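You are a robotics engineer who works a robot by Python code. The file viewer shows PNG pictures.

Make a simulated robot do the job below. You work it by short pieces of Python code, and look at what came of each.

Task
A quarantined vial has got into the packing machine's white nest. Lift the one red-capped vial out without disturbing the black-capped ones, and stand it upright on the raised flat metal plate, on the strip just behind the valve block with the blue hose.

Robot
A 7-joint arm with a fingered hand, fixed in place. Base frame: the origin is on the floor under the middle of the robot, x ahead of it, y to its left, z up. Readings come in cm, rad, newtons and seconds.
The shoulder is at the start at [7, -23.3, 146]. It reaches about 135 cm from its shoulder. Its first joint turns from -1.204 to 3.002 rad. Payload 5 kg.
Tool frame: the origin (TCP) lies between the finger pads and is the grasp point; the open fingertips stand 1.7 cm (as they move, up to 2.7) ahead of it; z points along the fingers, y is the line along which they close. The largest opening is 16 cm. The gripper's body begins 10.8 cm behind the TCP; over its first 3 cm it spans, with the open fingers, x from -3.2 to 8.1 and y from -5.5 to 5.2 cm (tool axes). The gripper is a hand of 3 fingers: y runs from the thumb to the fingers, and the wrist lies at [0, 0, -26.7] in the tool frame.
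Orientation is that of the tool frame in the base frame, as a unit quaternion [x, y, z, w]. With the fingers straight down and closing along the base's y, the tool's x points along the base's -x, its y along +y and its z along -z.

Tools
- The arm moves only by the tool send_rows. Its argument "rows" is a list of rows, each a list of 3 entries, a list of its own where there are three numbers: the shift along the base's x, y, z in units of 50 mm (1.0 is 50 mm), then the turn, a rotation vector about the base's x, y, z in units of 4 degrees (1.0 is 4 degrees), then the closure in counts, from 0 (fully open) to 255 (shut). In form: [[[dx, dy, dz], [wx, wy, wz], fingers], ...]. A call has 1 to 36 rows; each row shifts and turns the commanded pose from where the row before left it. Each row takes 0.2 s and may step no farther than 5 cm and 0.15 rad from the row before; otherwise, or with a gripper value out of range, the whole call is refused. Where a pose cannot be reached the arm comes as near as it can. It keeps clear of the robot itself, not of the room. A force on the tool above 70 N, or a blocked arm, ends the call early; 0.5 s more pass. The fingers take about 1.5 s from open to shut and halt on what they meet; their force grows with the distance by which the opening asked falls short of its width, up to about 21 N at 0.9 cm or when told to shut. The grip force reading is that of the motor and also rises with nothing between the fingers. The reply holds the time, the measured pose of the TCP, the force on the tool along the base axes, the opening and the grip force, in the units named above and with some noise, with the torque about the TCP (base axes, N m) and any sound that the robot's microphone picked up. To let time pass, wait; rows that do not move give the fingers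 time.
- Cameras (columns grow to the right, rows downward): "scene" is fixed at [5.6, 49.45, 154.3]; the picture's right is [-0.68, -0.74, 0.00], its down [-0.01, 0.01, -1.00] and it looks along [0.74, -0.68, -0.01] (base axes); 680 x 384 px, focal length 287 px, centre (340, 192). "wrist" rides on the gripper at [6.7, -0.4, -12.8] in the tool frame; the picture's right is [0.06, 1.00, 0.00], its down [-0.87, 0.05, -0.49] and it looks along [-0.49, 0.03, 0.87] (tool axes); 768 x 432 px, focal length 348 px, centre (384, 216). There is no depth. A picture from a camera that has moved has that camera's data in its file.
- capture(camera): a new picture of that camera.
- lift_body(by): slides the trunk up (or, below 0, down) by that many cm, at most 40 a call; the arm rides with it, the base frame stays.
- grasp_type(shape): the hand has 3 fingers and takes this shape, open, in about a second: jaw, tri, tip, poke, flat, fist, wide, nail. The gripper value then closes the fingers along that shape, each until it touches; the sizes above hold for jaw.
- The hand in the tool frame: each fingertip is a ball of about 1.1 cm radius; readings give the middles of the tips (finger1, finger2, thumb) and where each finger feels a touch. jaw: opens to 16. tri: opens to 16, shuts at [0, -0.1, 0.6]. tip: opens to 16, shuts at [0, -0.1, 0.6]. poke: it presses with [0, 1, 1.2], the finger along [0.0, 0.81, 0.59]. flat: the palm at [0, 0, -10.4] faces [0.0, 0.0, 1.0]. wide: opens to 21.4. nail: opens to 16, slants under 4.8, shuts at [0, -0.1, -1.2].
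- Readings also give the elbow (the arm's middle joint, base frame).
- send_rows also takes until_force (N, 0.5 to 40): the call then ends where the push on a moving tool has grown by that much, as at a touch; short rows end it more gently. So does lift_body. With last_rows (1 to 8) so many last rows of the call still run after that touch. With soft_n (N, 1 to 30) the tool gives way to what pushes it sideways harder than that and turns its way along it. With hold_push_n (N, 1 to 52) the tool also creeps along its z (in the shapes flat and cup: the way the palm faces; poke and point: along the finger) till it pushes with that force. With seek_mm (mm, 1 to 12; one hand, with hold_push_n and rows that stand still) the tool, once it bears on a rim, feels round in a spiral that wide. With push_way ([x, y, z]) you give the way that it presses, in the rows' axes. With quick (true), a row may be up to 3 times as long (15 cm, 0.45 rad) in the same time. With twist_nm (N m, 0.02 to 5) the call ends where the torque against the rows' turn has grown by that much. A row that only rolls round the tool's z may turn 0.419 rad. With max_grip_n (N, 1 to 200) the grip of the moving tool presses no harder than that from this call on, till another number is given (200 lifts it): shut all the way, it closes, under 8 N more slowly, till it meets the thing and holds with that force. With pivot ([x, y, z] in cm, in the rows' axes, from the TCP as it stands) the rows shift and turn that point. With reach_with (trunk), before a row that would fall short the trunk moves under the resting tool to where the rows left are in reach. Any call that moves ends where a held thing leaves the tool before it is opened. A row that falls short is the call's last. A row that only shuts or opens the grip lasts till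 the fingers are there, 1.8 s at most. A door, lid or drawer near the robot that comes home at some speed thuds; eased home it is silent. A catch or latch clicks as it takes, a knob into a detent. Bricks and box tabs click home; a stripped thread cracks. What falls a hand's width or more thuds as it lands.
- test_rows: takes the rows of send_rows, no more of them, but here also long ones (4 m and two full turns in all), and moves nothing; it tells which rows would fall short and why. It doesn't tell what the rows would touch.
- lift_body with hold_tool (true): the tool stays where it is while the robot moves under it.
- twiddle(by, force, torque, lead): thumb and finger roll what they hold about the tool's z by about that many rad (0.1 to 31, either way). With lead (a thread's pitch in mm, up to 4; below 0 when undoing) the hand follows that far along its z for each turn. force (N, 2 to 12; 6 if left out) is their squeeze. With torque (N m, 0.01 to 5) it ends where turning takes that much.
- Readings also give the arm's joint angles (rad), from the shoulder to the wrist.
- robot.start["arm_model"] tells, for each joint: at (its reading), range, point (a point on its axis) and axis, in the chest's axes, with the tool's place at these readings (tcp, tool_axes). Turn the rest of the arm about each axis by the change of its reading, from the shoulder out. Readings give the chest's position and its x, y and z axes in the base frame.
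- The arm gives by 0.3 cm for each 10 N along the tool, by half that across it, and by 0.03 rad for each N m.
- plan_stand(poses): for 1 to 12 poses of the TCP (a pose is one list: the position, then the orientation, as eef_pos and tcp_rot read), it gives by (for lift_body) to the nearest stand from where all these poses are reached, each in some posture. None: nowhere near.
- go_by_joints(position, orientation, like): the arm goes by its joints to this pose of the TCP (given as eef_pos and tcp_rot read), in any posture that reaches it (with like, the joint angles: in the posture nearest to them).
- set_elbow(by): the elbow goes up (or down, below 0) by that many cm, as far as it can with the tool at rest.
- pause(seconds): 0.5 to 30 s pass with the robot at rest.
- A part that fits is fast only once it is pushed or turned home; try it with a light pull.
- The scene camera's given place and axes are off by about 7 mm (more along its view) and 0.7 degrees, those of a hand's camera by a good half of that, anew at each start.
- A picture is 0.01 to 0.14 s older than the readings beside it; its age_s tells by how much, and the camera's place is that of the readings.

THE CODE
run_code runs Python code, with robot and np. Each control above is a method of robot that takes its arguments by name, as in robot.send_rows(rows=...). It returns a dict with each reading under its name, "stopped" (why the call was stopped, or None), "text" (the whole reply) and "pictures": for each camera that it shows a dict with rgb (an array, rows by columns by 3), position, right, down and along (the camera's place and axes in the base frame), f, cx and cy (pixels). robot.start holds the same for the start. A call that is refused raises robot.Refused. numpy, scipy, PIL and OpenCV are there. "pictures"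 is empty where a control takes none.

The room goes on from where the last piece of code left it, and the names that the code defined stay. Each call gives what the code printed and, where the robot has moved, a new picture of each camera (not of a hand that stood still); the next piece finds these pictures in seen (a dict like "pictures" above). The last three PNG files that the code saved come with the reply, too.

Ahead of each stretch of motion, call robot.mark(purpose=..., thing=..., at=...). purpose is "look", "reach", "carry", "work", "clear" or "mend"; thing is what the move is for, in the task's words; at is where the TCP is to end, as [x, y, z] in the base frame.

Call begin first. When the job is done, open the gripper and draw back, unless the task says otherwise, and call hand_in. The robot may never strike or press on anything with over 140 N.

Request:
begin()

```text
The code runs in /workdir/runs/start0.
time: 0.0
eef_pos: [68.15, 12.69, 123.06]
tcp_rot: [0.0, 1.0, 0.001, -0.001]
ft_force: [0.0, -0.1, -0.1]
wrist_torque: [0.0, -0.02, 0.0]
gripper_width: 15.98
finger_force: 0.1
shape: jaw
fingertips: [[1.47, 9.01, 0.77], [-1.47, 9.04, 0.72], [-0.03, -9.25, 0.48]]
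joint angles: [1.984, 0.159, -1.819, 1.778, -1.311, 0.36, 1.618]
elbow: [58.8, -28.72, 167.62]
trunk travel left (down, up): [-85.0, 9.0]
chest position: [0.73, -0.22, 145.98]
chest axes: [[1.0, -0.0002, -0.0048], [0.0002, 1.0, 0.0016], [0.0048, -0.0017, 1.0]]
at 0 s; pictures: scene, wrist
```

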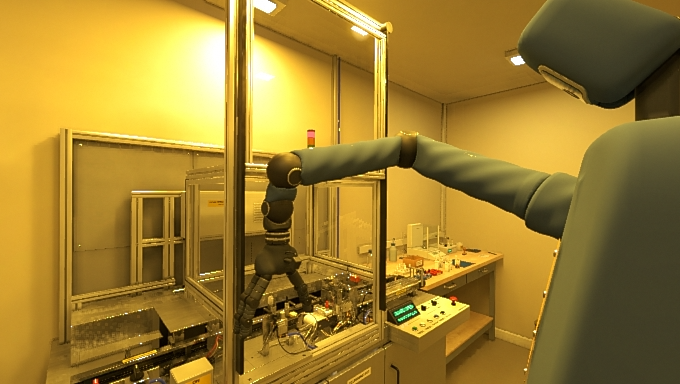

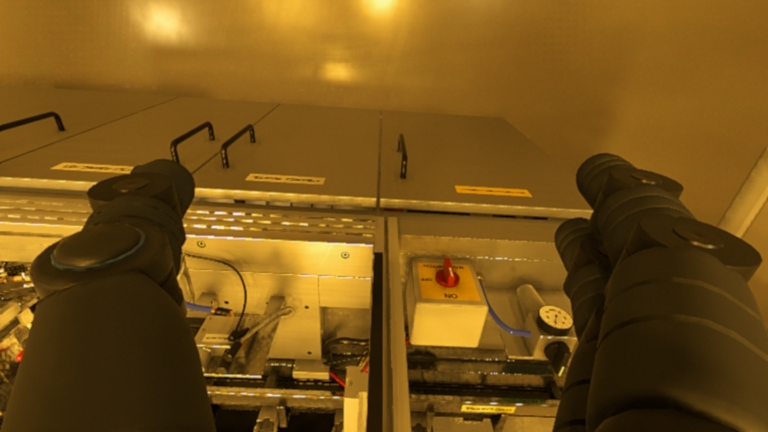

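```python
from PIL import Image
import cv2
print(robot.start.keys())
for k,v in robot.start['pictures'].items():
    print(k,{a:b for a,b in v.items() if a!='rgb'})
print(robot.start['arm_model'])
print(robot.start['text'])
def wb(rgb):
    a=rgb.astype(float); m=a.reshape(-1,3).mean(0); 
    a=a/m*m.mean()
    return np.clip(a,0,255).astype(np.uint8)
def crop(p,box,s,name,w=False):
    a=p['rgb']
    if w: a=wb(a)
    im=Image.fromarray(a).crop(box); im=im.resize((int(im.width*s),int(im.height*s)),Image.LANCZOS); im.save(name)
S=robot.start['pictures']['scene'];W=robot.start['pictures']['wrist']
crop(S,(160,230,440,384),5,'a.png')
crop(W,(0,0,768,432),2,'b.png')
crop(S,(0,0,680,384),2,'c.png')
```

```text
dict_keys(['stopped', 'text', 'time', 'eef_pos', 'tcp_rot', 'ft_force', 'wrist_torque', 'gripper_width', 'finger_force', 'shape', 'fingertips', 'joint angles', 'elbow', 'trunk travel left (down, up)', 'chest position', 'chest axes', 'pictures', 'arm_model'])
scene {'position': array([  5.6 ,  49.45, 154.3 ]), 'right': array([-0.6761, -0.7368,  0.    ]), 'down': array([-0.0067,  0.0062, -1.    ]), 'along': array([ 0.7368, -0.6761, -0.0092]), 'f': 286.8, 'cx': 340.0, 'cy': 192.0, 'age_s': 0.031}
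wrist {'position': array([ 61.54,  12.31, 135.78]), 'right': array([-0.0607,  0.9982, -0.    ]), 'down': array([0.8698, 0.0529, 0.4905]), 'along': array([ 0.4896,  0.0298, -0.8714]), 'f': 348.3, 'cx': 384.0, 'cy': 216.0, 'age_s': 0.018}
{'at': [1.98461, 0.15795, -1.81863, 1.77832, -1.31039, 0.35901, 1.61705], 'range': [[-1.15192, 2.96706], [-0.40143, 2.56563], [-2.56563, 2.56563], [0.03491, 2.51327], [-1.46608, 1.46608], [-2.00713, 2.00713], [-3.00197, 3.00197]], 'point': [[6.29, -14.29, 0.11], [6.29, -23.08, 0.12], [21.49, -25.72, 6.89], [57.86, -28.27, 22.07], [63.41, 12.99, 13.12], [66.8, 13.12, 4.33], [66.85, 13.11, -1.17]], 'axis': [[0.0, -1.0, 0.0016], [0.4066, -0.0015, -0.9136], [0.9022, -0.1567, 0.4018], [-0.3589, 0.2437, 0.901], [0.9321, 0.0439, 0.3595], [-0.046, 0.9989, -0.0027], [0.0088, -0.0023, -1.0]], 'slides': [False, False, False, False, False, False, False], 'tcp': [67.03, 13.06, -22.34], 'tool_axes': [[-1.0, 0.0003, -0.0088], [0.0003, 1.0, -0.0023], [0.0088, -0.0023, -1.0]]}
time: 0.0
eef_pos: [68.15, 12.69, 123.06]
tcp_rot: [0.0, 1.0, 0.001, -0.001]
ft_force: [0.0, -0.1, -0.1]
wrist_torque: [0.0, -0.02, 0.0]
gripper_width: 15.98
finger_force: 0.1
shape: jaw
fingertips: [[1.47, 9.01, 0.77], [-1.47, 9.04, 0.72], [-0.03, -9.25, 0.48]]
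joint angles: [1.984, 0.159, -1.819, 1.778, -1.311, 0.36, 1.618]
elbow: [58.8, -28.72, 167.62]
trunk travel left (down, up): [-85.0, 9.0]
chest position: [0.73, -0.22, 145.98]
chest axes: [[1.0, -0.0002, -0.0048], [0.0002, 1.0, 0.0016], [0.0048, -0.0017, 1.0]]
at 0 s; pictures: a.png, b.png, c.png
```

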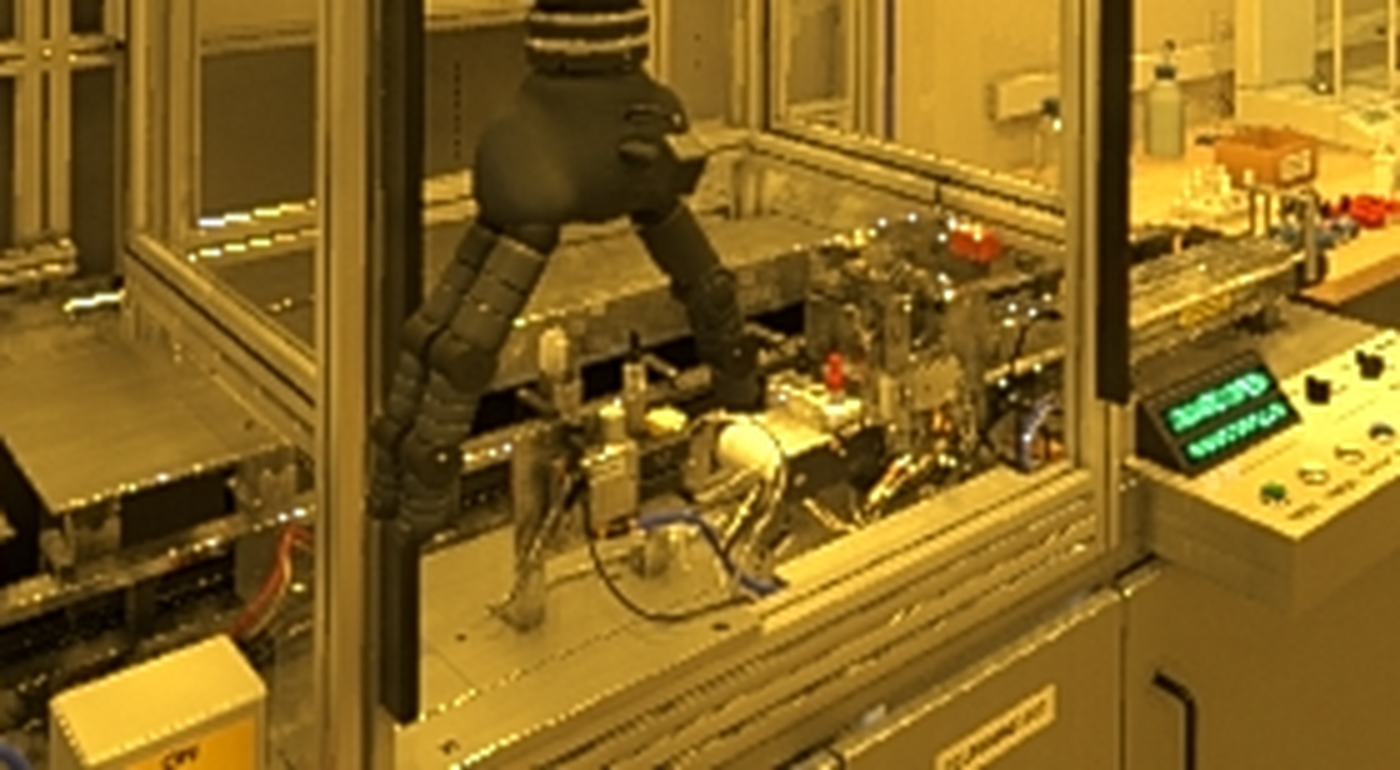

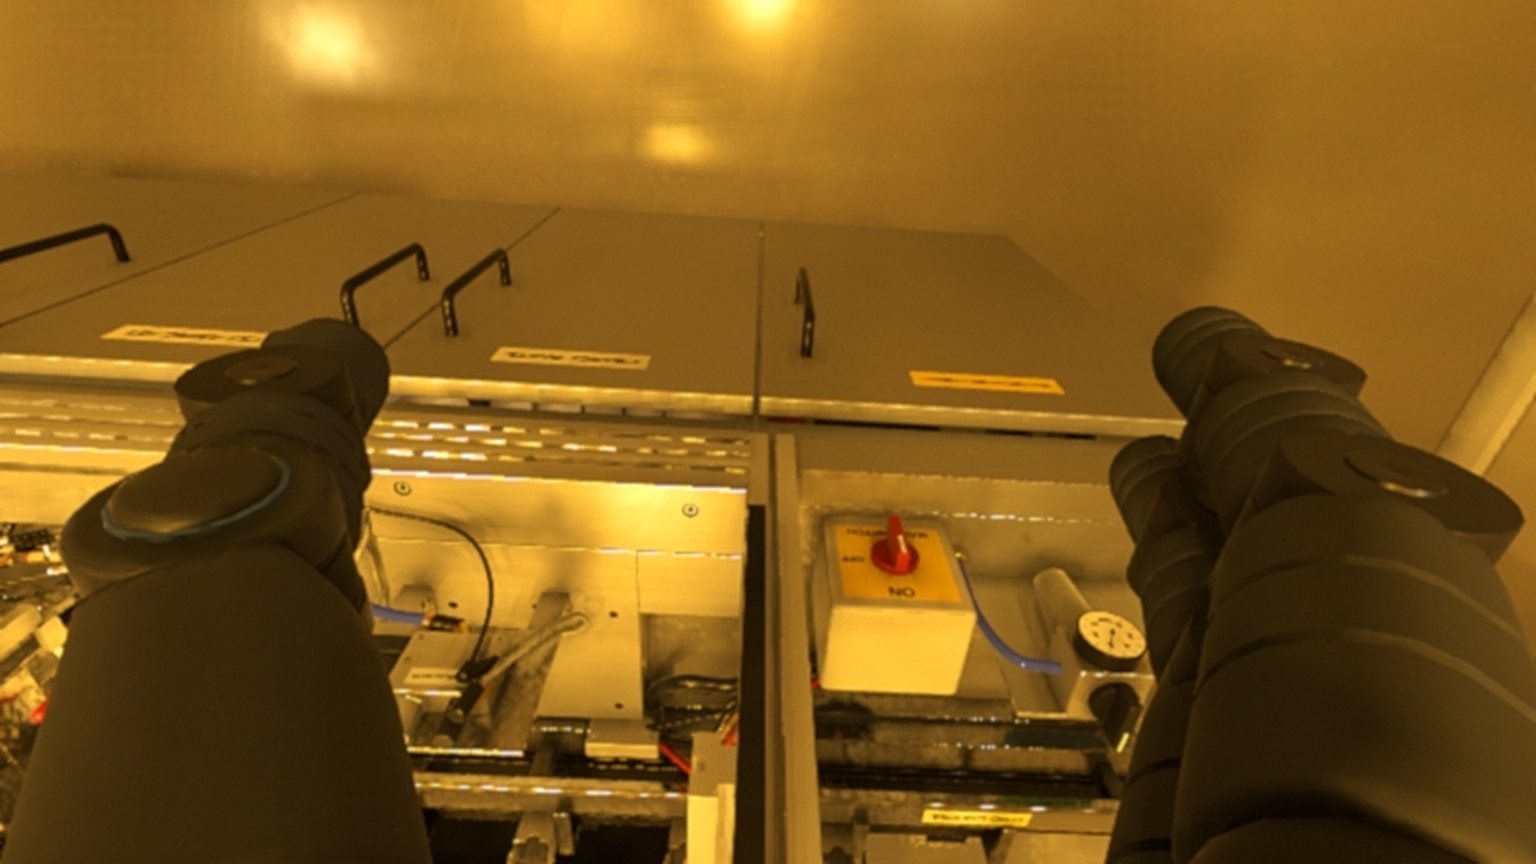

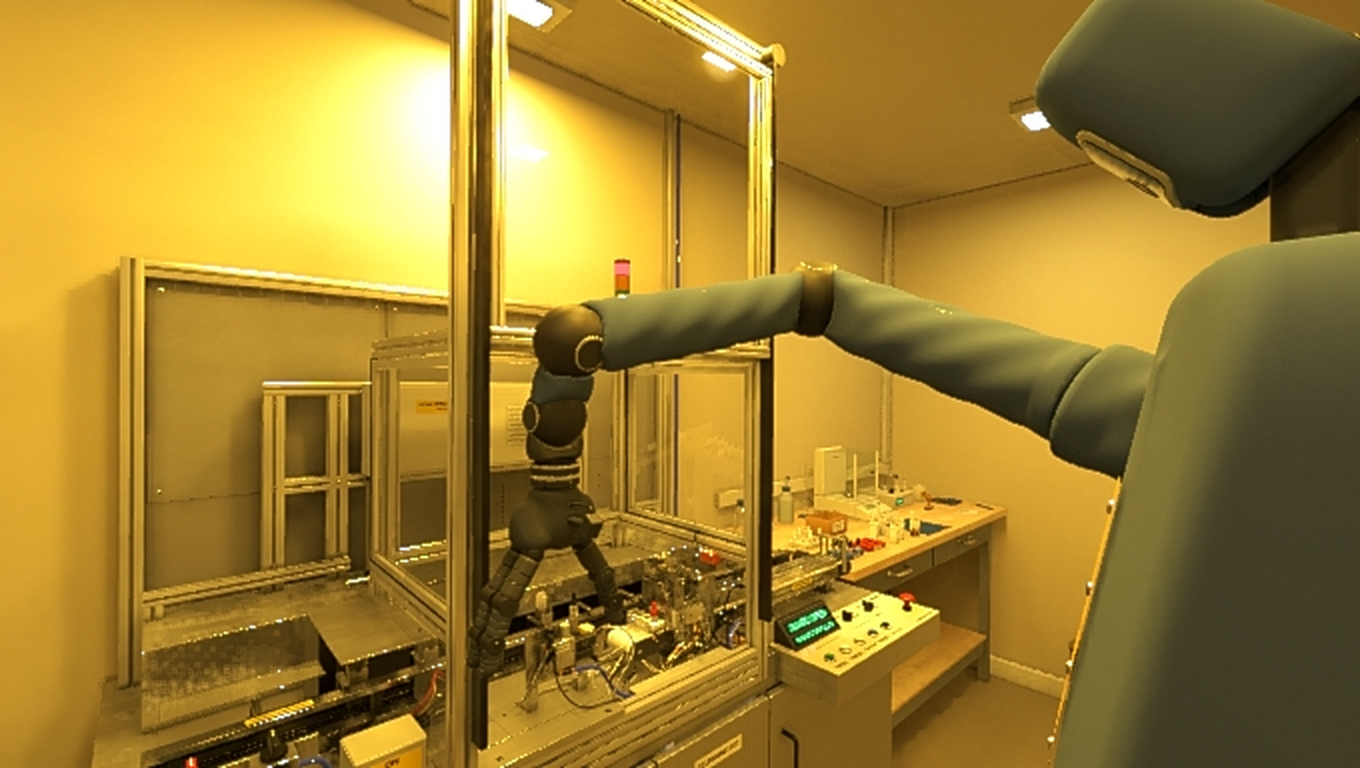

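```python
def ray(p,u,v):
    d=p['along']+p['right']*(u-p['cx'])/p['f']+p['down']*(v-p['cy'])/p['f']
    return np.array(p['position'],float),d/np.linalg.norm(d)
def tri(*obs):
    A=np.zeros((3,3));b=np.zeros(3);R=[]
    for p,u,v in obs:
        o,d=ray(p,u,v);M=np.eye(3)-np.outer(d,d);A+=M;b+=M@o;R.append((o,M))
    X=np.linalg.solve(A,b)
    return X.round(2),[round(float(np.linalg.norm(M@(X-o))),2) for o,M in R]
def proj(p,X):
    d=np.array(X,float)-p['position'];z=d@p['along']
    return np.array([p['cx']+p['f']*(d@p['right'])/z,p['cy']+p['f']*(d@p['down'])/z])
def onplane(p,u,v,ax,val):
    o,d=ray(p,u,v);return (o+d*(val-o[ax])/d[ax]).round(2)
print('red',tri((S,326.8,302),(W,20,357)))
print('screw',tri((S,250,379.5),(W,345,255)))
print('screw2',tri((S,304,355.5),(W,201,244)))
print('box',tri((S,205,357),(W,412,346)))
print('boxb',tri((S,170,368.5),(W,477,346)))
print('hose',tri((S,286,334),(W,233,313)))
crop(W,(0,220,260,432),5,'a.png')
crop(S,(270,270,390,360),11,'b.png')
crop(S,(200,0,420,240),5,'c.png')
```

```text
red (array([102.42, -31.97, 105.02]), [0.61, 0.61])
screw (array([92.98,  8.46, 92.8 ]), [0.22, 0.22])
screw2 (array([ 92.26, -12.58,  92.82]), [0.46, 0.46])
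box (array([103.8 ,  19.06,  99.76]), [0.07, 0.07])
boxb (array([103.41,  28.96, 100.06]), [0.33, 0.33])
hose (array([ 96.5 ,  -6.26, 101.4 ]), [0.62, 0.62])
at 0 s; pictures: a.png, b.png, c.png
```

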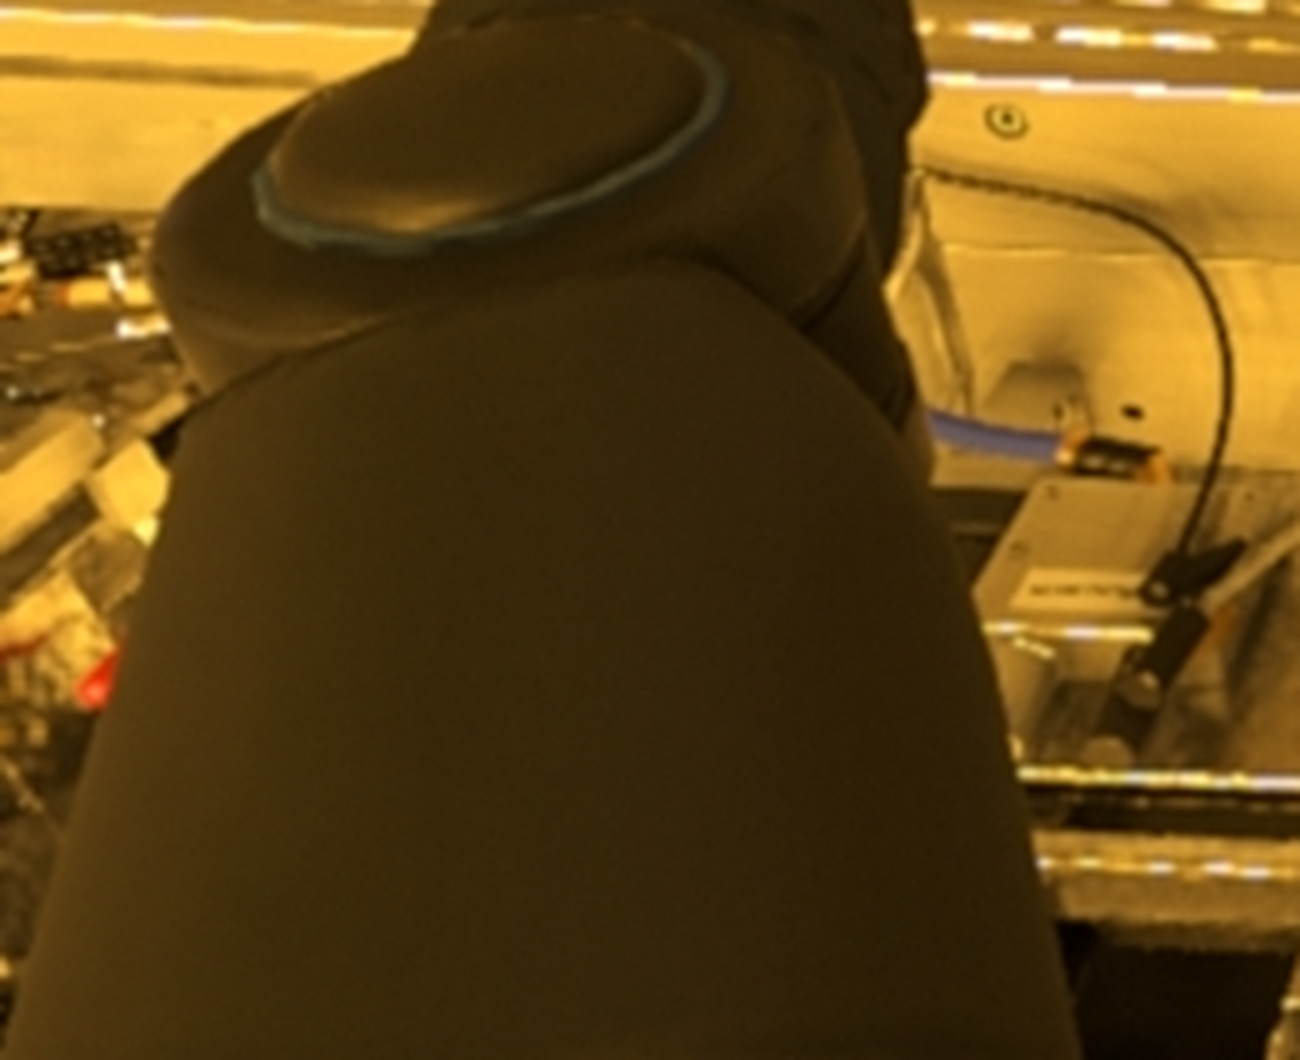

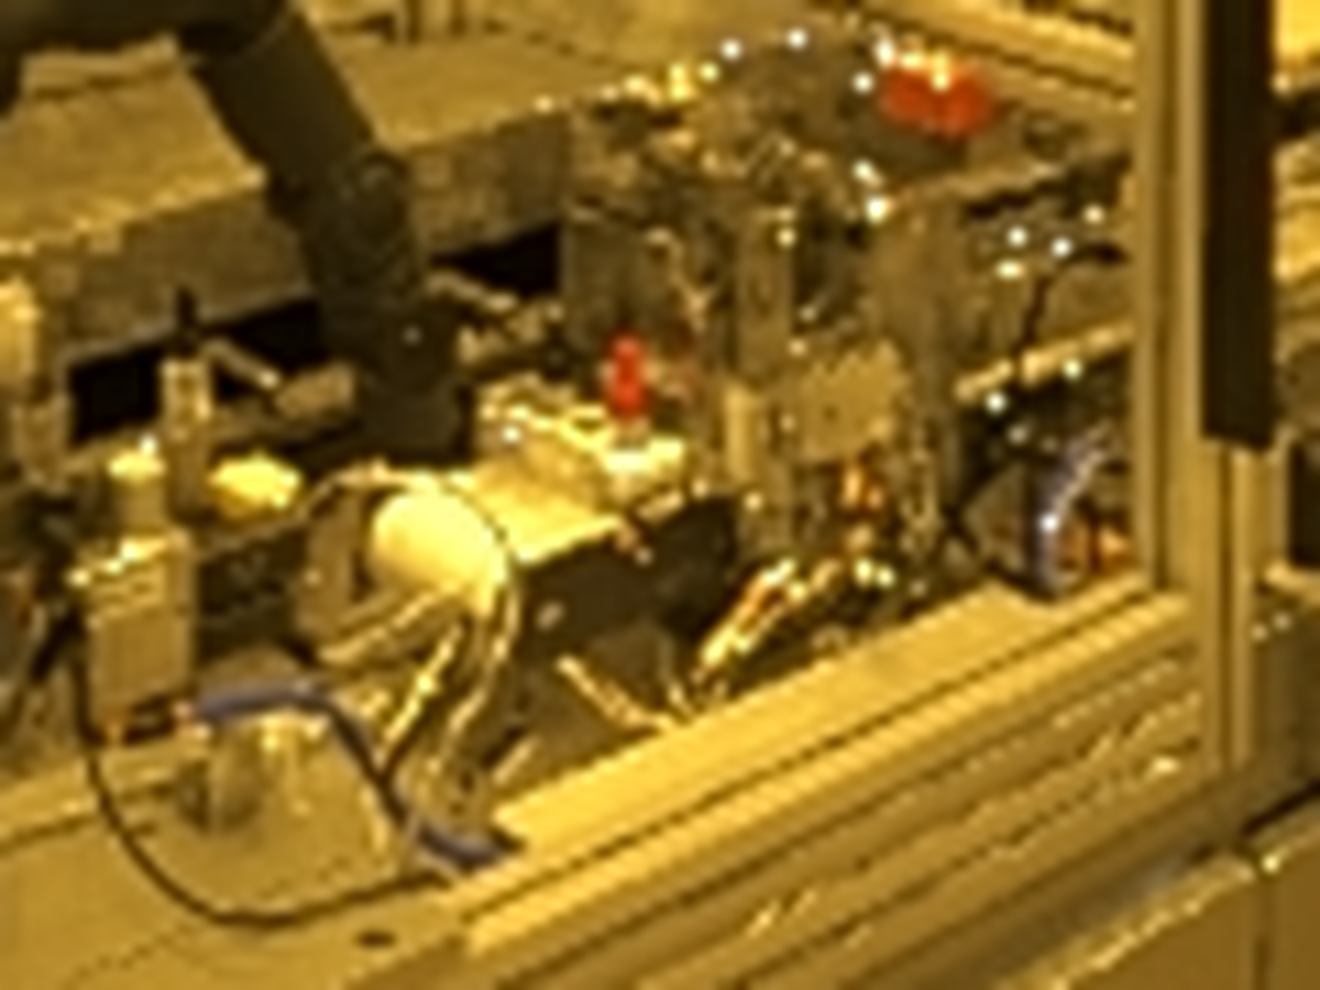

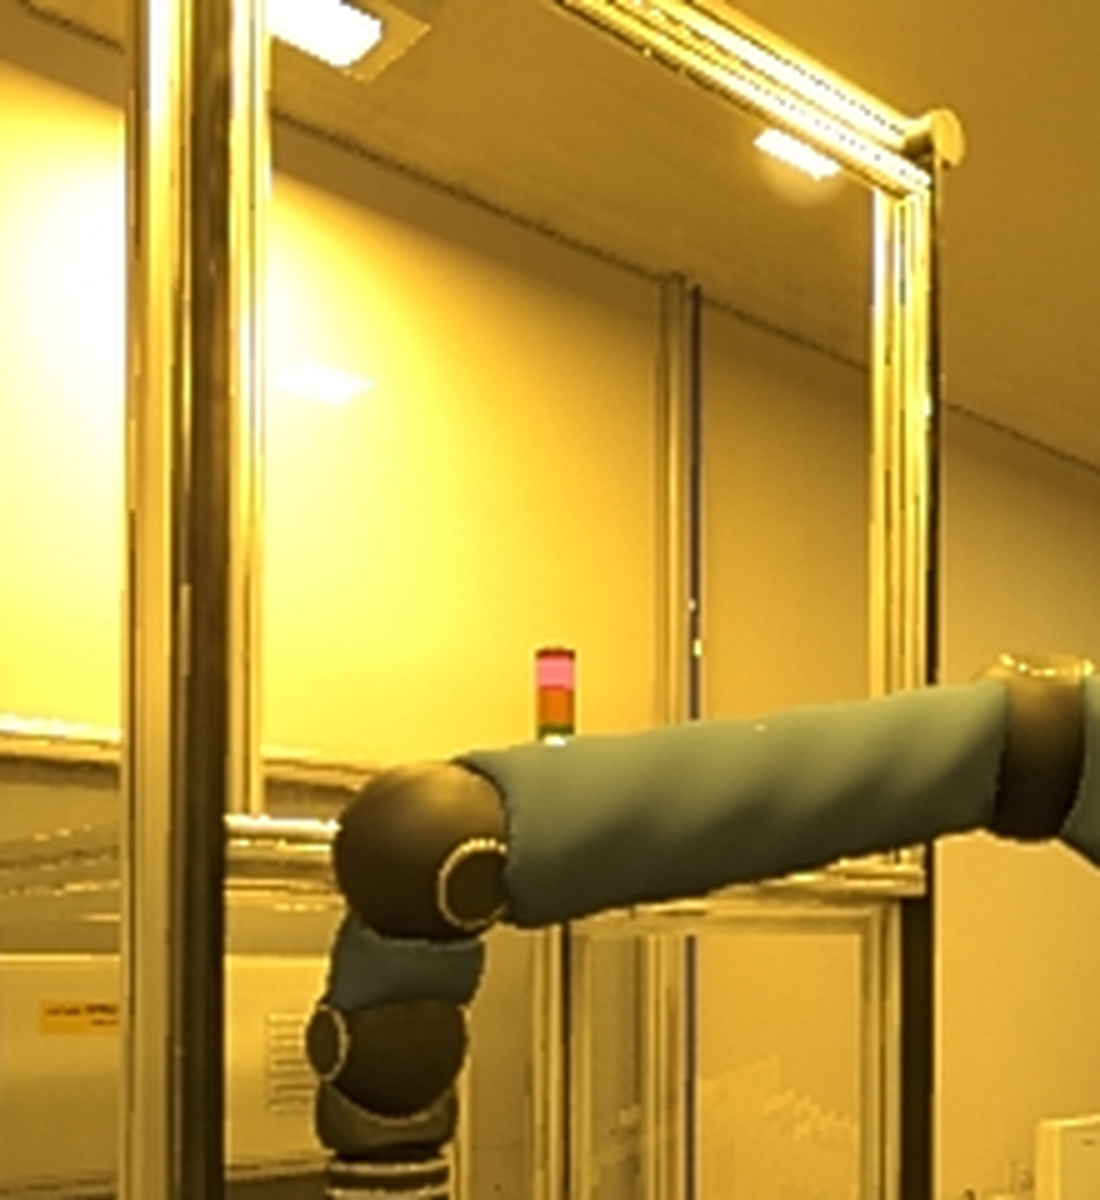

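```python
for x in (84,87,90):
    print(x)
    for n,(u,v) in dict(lpostL=(226,200),lpostR=(244,200),rpostL=(380,200),rpostR=(387,200),doorlowR=(384,179),doorlowL=(246,168),doortopL=(246,163),sillR=(378,323),sillL=(238,375),silltop=(313,353),strip=(240,373),stripR=(383,310)).items():
        print('  ',n,onplane(S,u,v,0,x))
print('wrist')
for z in (88,92.8,95):
    print(z,[ (n,onplane(W,u,v,2,z)) for n,(u,v) in dict(sill=(372,244),sill2=(190,235),post=(380,217),post2=(397,217),strip=(378,253),edge=(372,217),edge2=(190,205),cab=(378,198),cab2=(200,187)).items()])
print('floor',onplane(W,381,111,2,0),onplane(W,178,97,2,0),onplane(W,504,118,2,0))
print(tri((S,238,375),(W,372,244)))
crop(S,(160,140,420,330),5,'a.png')
```

```text
84
   lpostL [ 84.    19.58 151.41]
   lpostR [ 84.    14.5  151.28]
   rpostL [ 84.   -45.6  149.77]
   rpostR [ 84.   -50.35 149.65]
   doorlowR [ 84.   -48.26 158.77]
   doorlowL [ 84.    13.88 160.39]
   doortopL [ 84.    13.87 161.81]
   sillR [ 84.   -44.37  97.59]
   sillL [ 84.    16.41 102.14]
   silltop [84.   -9.91 98.15]
   strip [ 84.    15.83 102.46]
   stripR [ 84.   -47.7  102.18]
87
   lpostL [ 87.    18.44 151.3 ]
   lpostR [ 87.    13.16 151.16]
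   rpostL [ 87.   -49.23 149.6 ]
   rpostR [ 87.   -54.17 149.48]
   doorlowR [ 87.   -52.   158.94]
   doorlowL [ 87.    12.51 160.62]
   doortopL [ 87.    12.51 162.1 ]
   sillR [ 87.   -47.96  95.42]
   sillL [ 87.    15.14 100.15]
   silltop [ 87.   -12.19  96.  ]
   strip [ 87.    14.54 100.47]
   stripR [ 87.   -51.42 100.18]
90
   lpostL [ 90.    17.29 151.19]
   lpostR [ 90.    11.82 151.05]
   rpostL [ 90.   -52.87 149.43]
   rpostR [ 90.   -57.99 149.3 ]
   doorlowR [ 90.   -55.74 159.11]
   doorlowL [ 90.    11.15 160.86]
   doortopL [ 90.    11.15 162.39]
   sillR [ 90.   -51.55  93.25]
   sillL [90.   13.88 98.15]
   silltop [ 90.   -14.46  93.85]
   strip [90.   13.25 98.49]
   stripR [ 90.   -55.14  98.19]
wrist
88 [('sill', array([93.79, 12.29, 88.  ])), ('sill2', array([ 93.83, -17.29,  88.  ])), ('post', array([88.6 , 13.33, 88.  ])), ('post2', array([88.44, 16.  , 88.  ])), ('strip', array([95.54, 13.37, 88.  ])), ('edge', array([88.68, 12.07, 88.  ])), ('edge2', array([ 88.26, -16.13,  88.  ])), ('cab', array([85.29, 12.84, 88.  ])), ('cab2', array([ 85.07, -13.98,  88.  ]))]
92.8 [('sill', array([90.55, 12.29, 92.8 ])), ('sill2', array([ 90.59, -14.32,  92.8 ])), ('post', array([85.89, 13.22, 92.8 ])), ('post2', array([85.74, 15.63, 92.8 ])), ('strip', array([92.13, 13.27, 92.8 ])), ('edge', array([85.95, 12.09, 92.8 ])), ('edge2', array([ 85.57, -13.27,  92.8 ])), ('cab', array([82.9 , 12.78, 92.8 ])), ('cab2', array([ 82.71, -11.34,  92.8 ]))]
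95 [('sill', array([89.07, 12.29, 95.  ])), ('sill2', array([ 89.1 , -12.96,  95.  ])), ('post', array([84.64, 13.18, 95.  ])), ('post2', array([84.5 , 15.46, 95.  ])), ('strip', array([90.56, 13.22, 95.  ])), ('edge', array([84.7, 12.1, 95. ])), ('edge2', array([ 84.34, -11.96,  95.  ])), ('cab', array([81.81, 12.76, 95.  ])), ('cab2', array([ 81.62, -10.13,  95.  ]))]
floor [91.9  13.01  0.  ] [ 91.38 -63.31   0.  ] [91.67 60.58  0.  ]
(array([87.92, 13.35, 98.45]), [1.44, 1.44])
at 0 s; pictures: a.png
```

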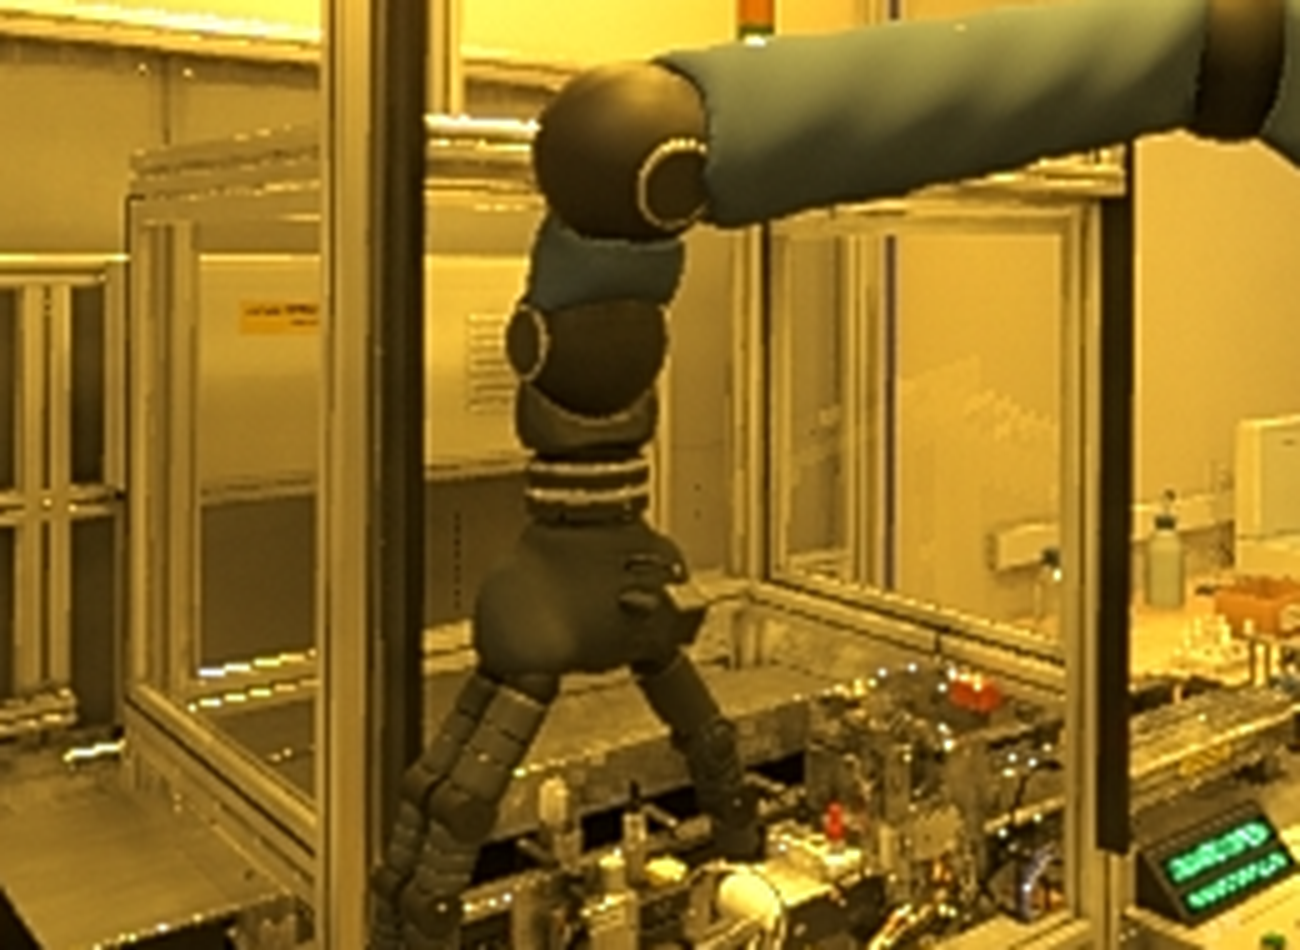

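```python
from scipy.spatial.transform import Rotation as Rot, Slerp
R0=Rot.from_quat([0,1,0,0])
def ori(tilt,yaw=0,roll=0):
    # tilt: fingers lean forward (+x); yaw about base z; roll about tool z
    return Rot.from_euler('z',yaw,degrees=True)*Rot.from_euler('y',-tilt,degrees=True)*R0*Rot.from_euler('z',roll,degrees=True)
last=robot.start
def cur():
    return np.array(last['eef_pos'],float),Rot.from_quat(last['tcp_rot'])
def mkrows(pts,R1,f0,f1,n,p0=None,Ra=None,ease=True):
    from scipy.interpolate import PchipInterpolator, CubicSpline
    p,R=cur()
    if p0 is not None:p=np.array(p0,float)
    if Ra is not None:R=Ra
    P=np.vstack([p]+[np.array(q,float) for q in pts])
    s=np.r_[0,np.cumsum(np.linalg.norm(np.diff(P,axis=0),axis=1)+1e-6)];s/=s[-1]
    cs=PchipInterpolator(s,P)
    t=np.linspace(0,1,n+1)
    if ease:t=0.35*t+0.65*(3*t**2-2*t**3)
    Q=cs(t);rv=(R1*R.inv()).as_rotvec()
    rows=[]
    for i in range(n):
        rows.append([((Q[i+1]-Q[i])/5).tolist(),(np.degrees(rv*(t[i+1]-t[i]))/4).tolist(),int(round(f0+(f1-f0)*t[i+1]))])
    return rows
def send(rows,**k):
    global last
    last=robot.send_rows(rows=rows,**k);print(last['text']);return last
print(ori(20).as_matrix().round(2))
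rows=mkrows([(80,-7,124)],ori(20),0,0,9)
print(robot.test_rows(rows=rows)['text'])
robot.mark(purpose='reach',thing='red-capped vial',at=[80,-7,124])
r=send(rows)
```

```text
[[-0.94  0.    0.34]
 [ 0.    1.    0.  ]
 [-0.34  0.   -0.94]]
every row is in reach
fingertips at the last pose, as now bent (base frame): [[78.8, 2.1, 122.8], [81.6, 2.1, 123.8], [80.1, -16.1, 123.5]]
time: 3.0
eef_pos: [79.73, -7.0, 124.09]
tcp_rot: [0.0, 0.985, -0.002, 0.173]
ft_force: [-0.1, -0.6, 1.0]
wrist_torque: [0.05, -0.01, 0.01]
gripper_width: 15.99
finger_force: 0.2
shape: jaw
fingertips: [[1.54, 9.02, 0.57], [-1.54, 8.98, 0.62], [-0.03, -9.25, 0.48]]
joint angles: [2.119, 0.44, -2.049, 1.937, -1.148, 0.028, 1.459]
elbow: [52.33, -44.71, 171.36]
joints allow a turn about the tool's z of: [1.571, -4.538]
trunk travel left (down, up): [-85.0, 9.0]
chest position: [0.64, -0.37, 145.82]
chest axes: [[1.0, -0.0001, -0.0046], [0.0001, 1.0, 0.003], [0.0046, -0.003, 1.0]]
at 3 s; pictures: scene, wrist
```

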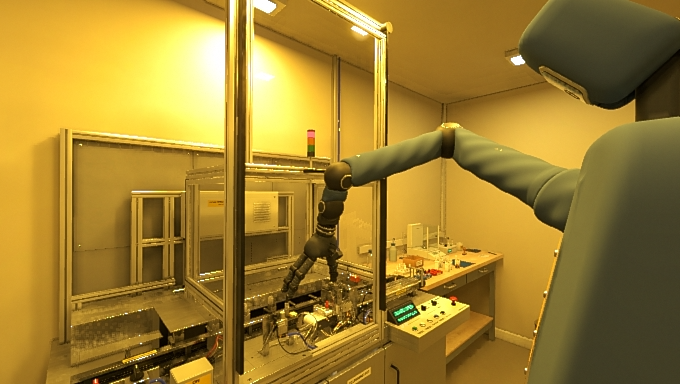

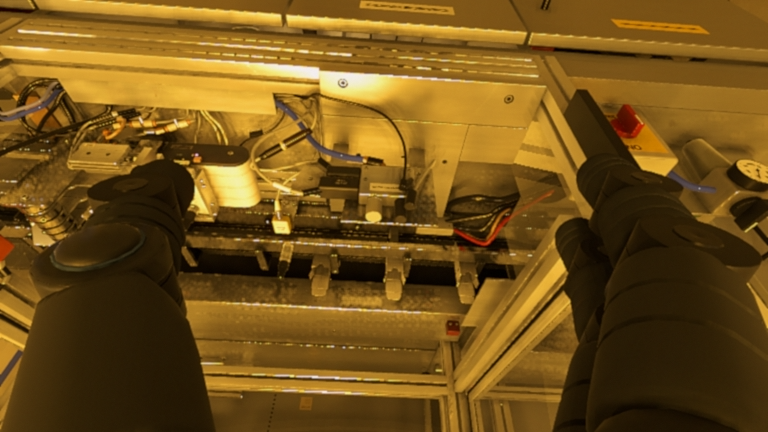

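```python
W1=seen['wrist'];S1=seen['scene']
print({a:b for a,b in W1.items() if a!='rgb'})
def crop(p,box,s,name,flip=False,gam=1.0,w=False,grid=0):
    a=p['rgb']
    if w:a=wb(a)
    a=(255*(a/255.)**gam).astype(np.uint8)
    im=Image.fromarray(a).crop(box); im=im.resize((int(im.width*s),int(im.height*s)),Image.BICUBIC)
    if flip: im=im.rotate(180)
    if grid:
        from PIL import ImageDraw
        d=ImageDraw.Draw(im)
        for u in range((box[0]//grid+1)*grid,box[2],grid):
            x=(u-box[0])*s
            if flip:x=im.width-x
            d.line([(x,0),(x,10)],fill='cyan');d.text((x+2,10),str(u),fill='cyan')
        for v in range((box[1]//grid+1)*grid,box[3],grid):
            y=(v-box[1])*s
            if flip:y=im.height-y
            d.line([(0,y),(10,y)],fill='cyan');d.text((12,y-4),str(v),fill='cyan')
    im.save(name)
crop(W1,(160,60,560,400),3.5,'a.png',flip=True,gam=0.8,grid=20)
crop(W1,(0,0,768,432),2,'b.png',flip=True,gam=0.8,grid=50)
crop(S1,(230,250,400,370),8,'c.png',gam=0.8,grid=10)
```

```text
{'position': array([ 69.15,  -7.34, 133.86]), 'right': array([-0.057 ,  0.9982, -0.0227]), 'down': array([0.6488, 0.0544, 0.759 ]), 'along': array([ 0.7587,  0.0286, -0.6508]), 'f': 348.3, 'cx': 384.0, 'cy': 216.0, 'age_s': 0.03}
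at 3 s; pictures: a.png, b.png, c.png
```

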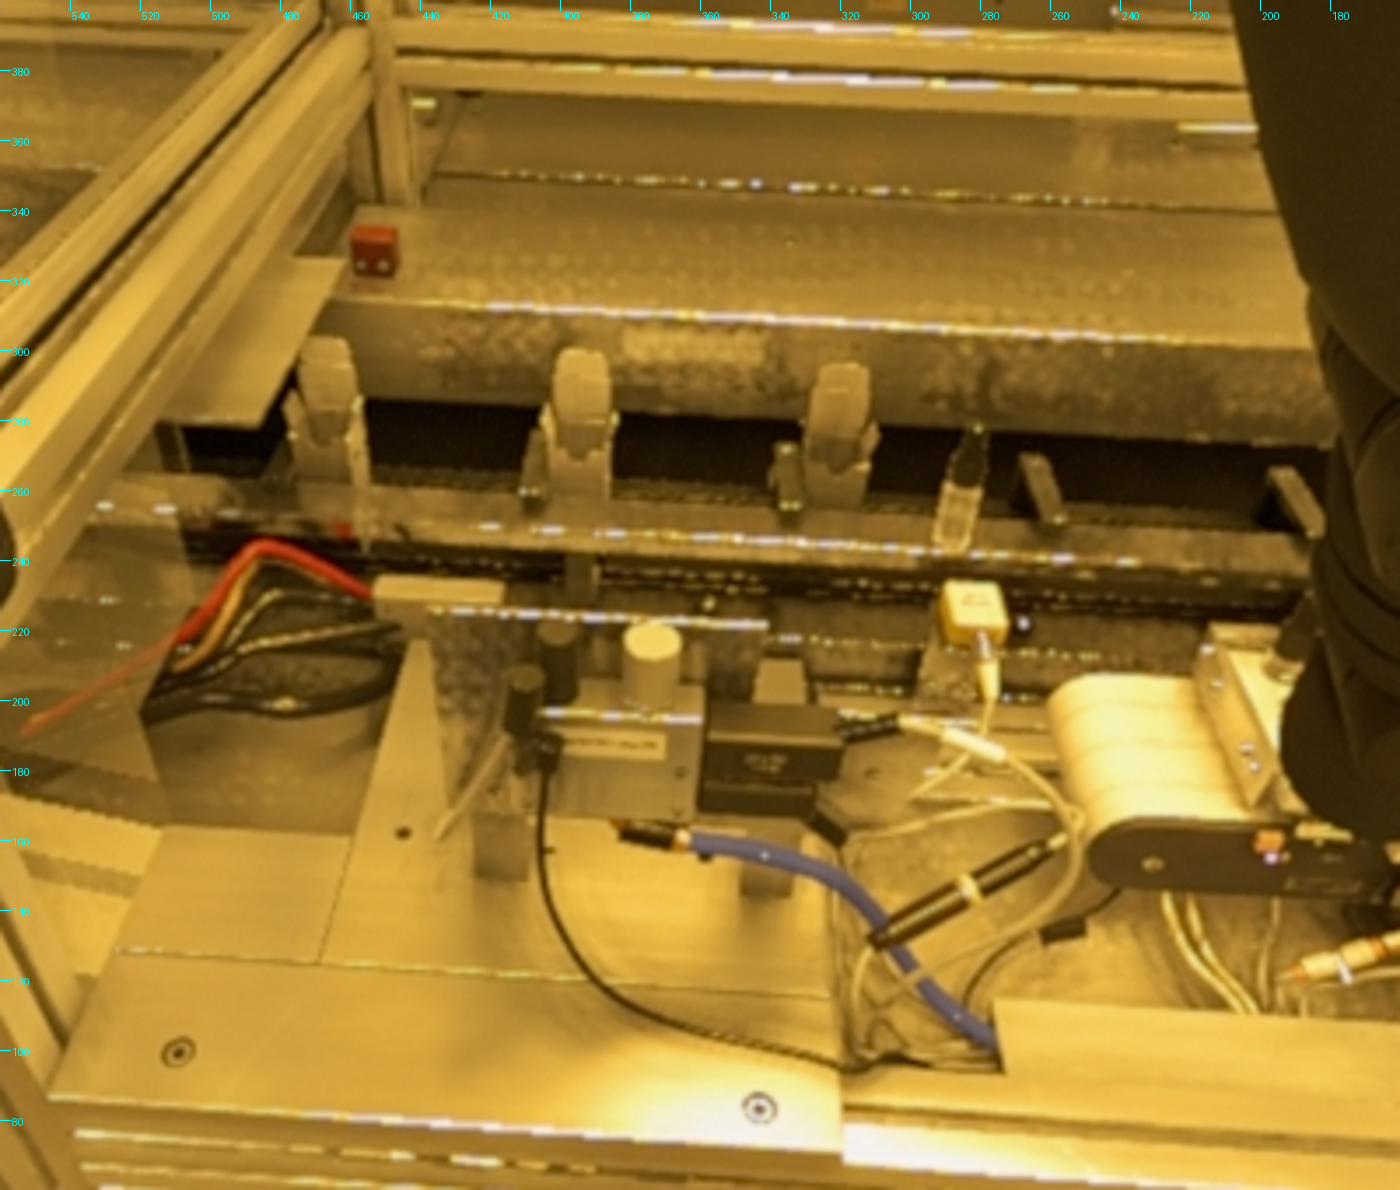

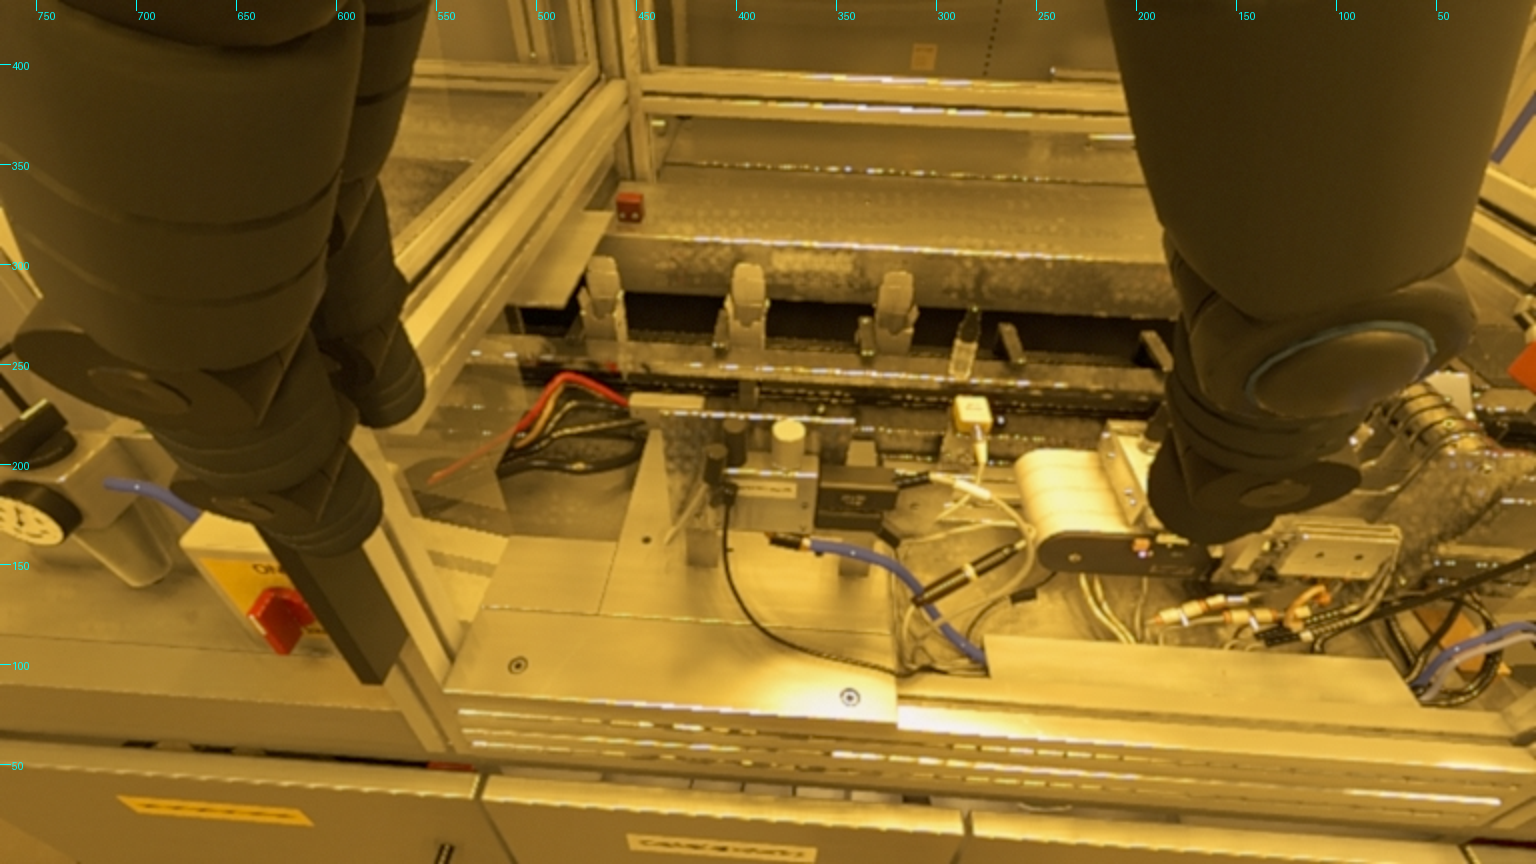

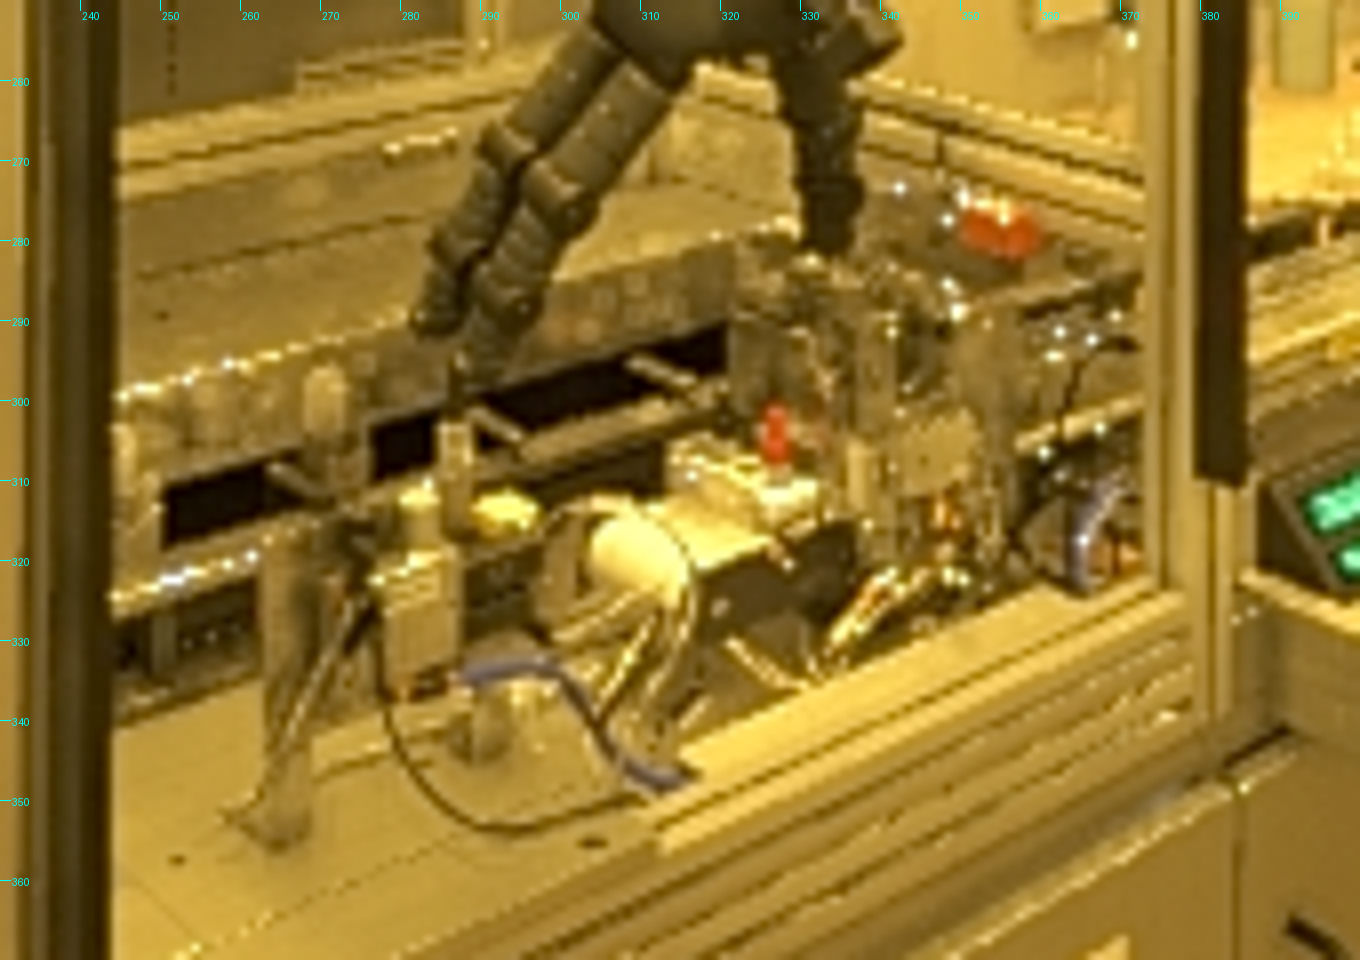

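```python
def plane(p,a,b):
    o,d1=ray(p,*a);_,d2=ray(p,*b);n=np.cross(d1,d2);n/=np.linalg.norm(n);return n,n@o
def line_at(pl1,pl2,ax,val):
    A=np.array([pl1[0],pl2[0],np.eye(3)[ax]]);return np.linalg.solve(A,[pl1[1],pl2[1],val]).round(2)
print('cyl top',tri((W1,374,217),(S1,283,312)))
print('valve TL',tri((W1,405,196),(S1,277,323)))
print('valve TR',tri((W1,360,195),(S1,287,319)))
print('screwL',tri((W1,509,99.5),(W,345,255)),tri((W1,509,99.5),(S,250,379.5)))
print('screwR',tri((W1,343,83.5),(W,201,244)),tri((W1,343,83.5),(S,304,355.5)))
print('hole',tri((W1,445,162.5),(W,307,307),(S1,252,357.3)))
print('black vial top',tri((W1,281,277),(S1,287,294)))
print('black vial bottom',tri((W1,288,244),(S1,287,316)))
print('sensor',tri((W1,282,229),(S1,293,313)))
print('clip',tri((W1,320,296),(S1,271,296)))
print('hose end',tri((W1,365,160),(S1,287,335),(W,214,311)))
a=plane(W1,(420,312.5),(280,306));b=plane(S1,(246,299),(328,278))
print('backplate edge',[line_at(a,b,1,y) for y in (5,-10,-30)])
a=plane(W1,(420,249.5),(257,240));b=plane(S1,(245,324.5),(262,319.5))
print('rail edge',[line_at(a,b,1,y) for y in (5,-10,-30)])
a=plane(W1,(432,226),(345,222));b=plane(W,(206,375),(260,377))
print('bar',[line_at(a,b,1,y) for y in (5,-10,-30)])
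print(tri((W1,438,226),(W,262,377)))
crop(W,(170,230,400,432),6,'a.png',flip=True,gam=0.8,grid=20)
crop(W1,(300,120,480,280),7,'b.png',flip=True,gam=0.8,grid=20)
```

```text
cyl top (array([ 99.24,  -7.35, 108.23]), [0.04, 0.04])
valve TL (array([ 97.99,  -3.96, 105.69]), [0.18, 0.18])
valve TR (array([ 99.22,  -9.13, 105.  ]), [0.02, 0.02])
screwL (array([91.51,  8.48, 94.63]), [0.04, 0.04]) (array([92.24,  8.99, 93.46]), [0.03, 0.03])
screwR (array([ 90.82, -11.94,  94.65]), [0.03, 0.03]) (array([ 91.93, -12.  ,  93.  ]), [0.19, 0.19])
hole (array([103.19,   2.72,  93.46]), [0.16, 0.5, 0.36])
black vial top (array([118.29, -21.34, 106.05]), [0.41, 0.41])
black vial bottom (array([123.75, -23.81,  94.39]), [0.83, 0.83])
sensor (array([115.52, -22.5 ,  98.18]), [0.03, 0.03])
clip (array([123.76, -15.87, 105.54]), [0.21, 0.21])
hose end (array([98.6 , -9.01, 99.42]), [0.15, 0.32, 0.44])
backplate edge [array([133.21,   5.  , 103.44]), array([135.67, -10.  , 102.28]), array([138.95, -30.  , 100.72])]
rail edge [array([117.66,   5.  ,  99.37]), array([119.44, -10.  ,  97.98]), array([121.83, -30.  ,  96.13])]
bar [array([ 98.57,   5.  , 109.63]), array([ 99.65, -10.  , 108.9 ]), array([101.08, -30.  , 107.92])]
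(array([ 9.9590e+01, -2.0000e-02,  1.0886e+02]), [0.04, 0.04])
at 3 s; pictures: a.png, b.png
```

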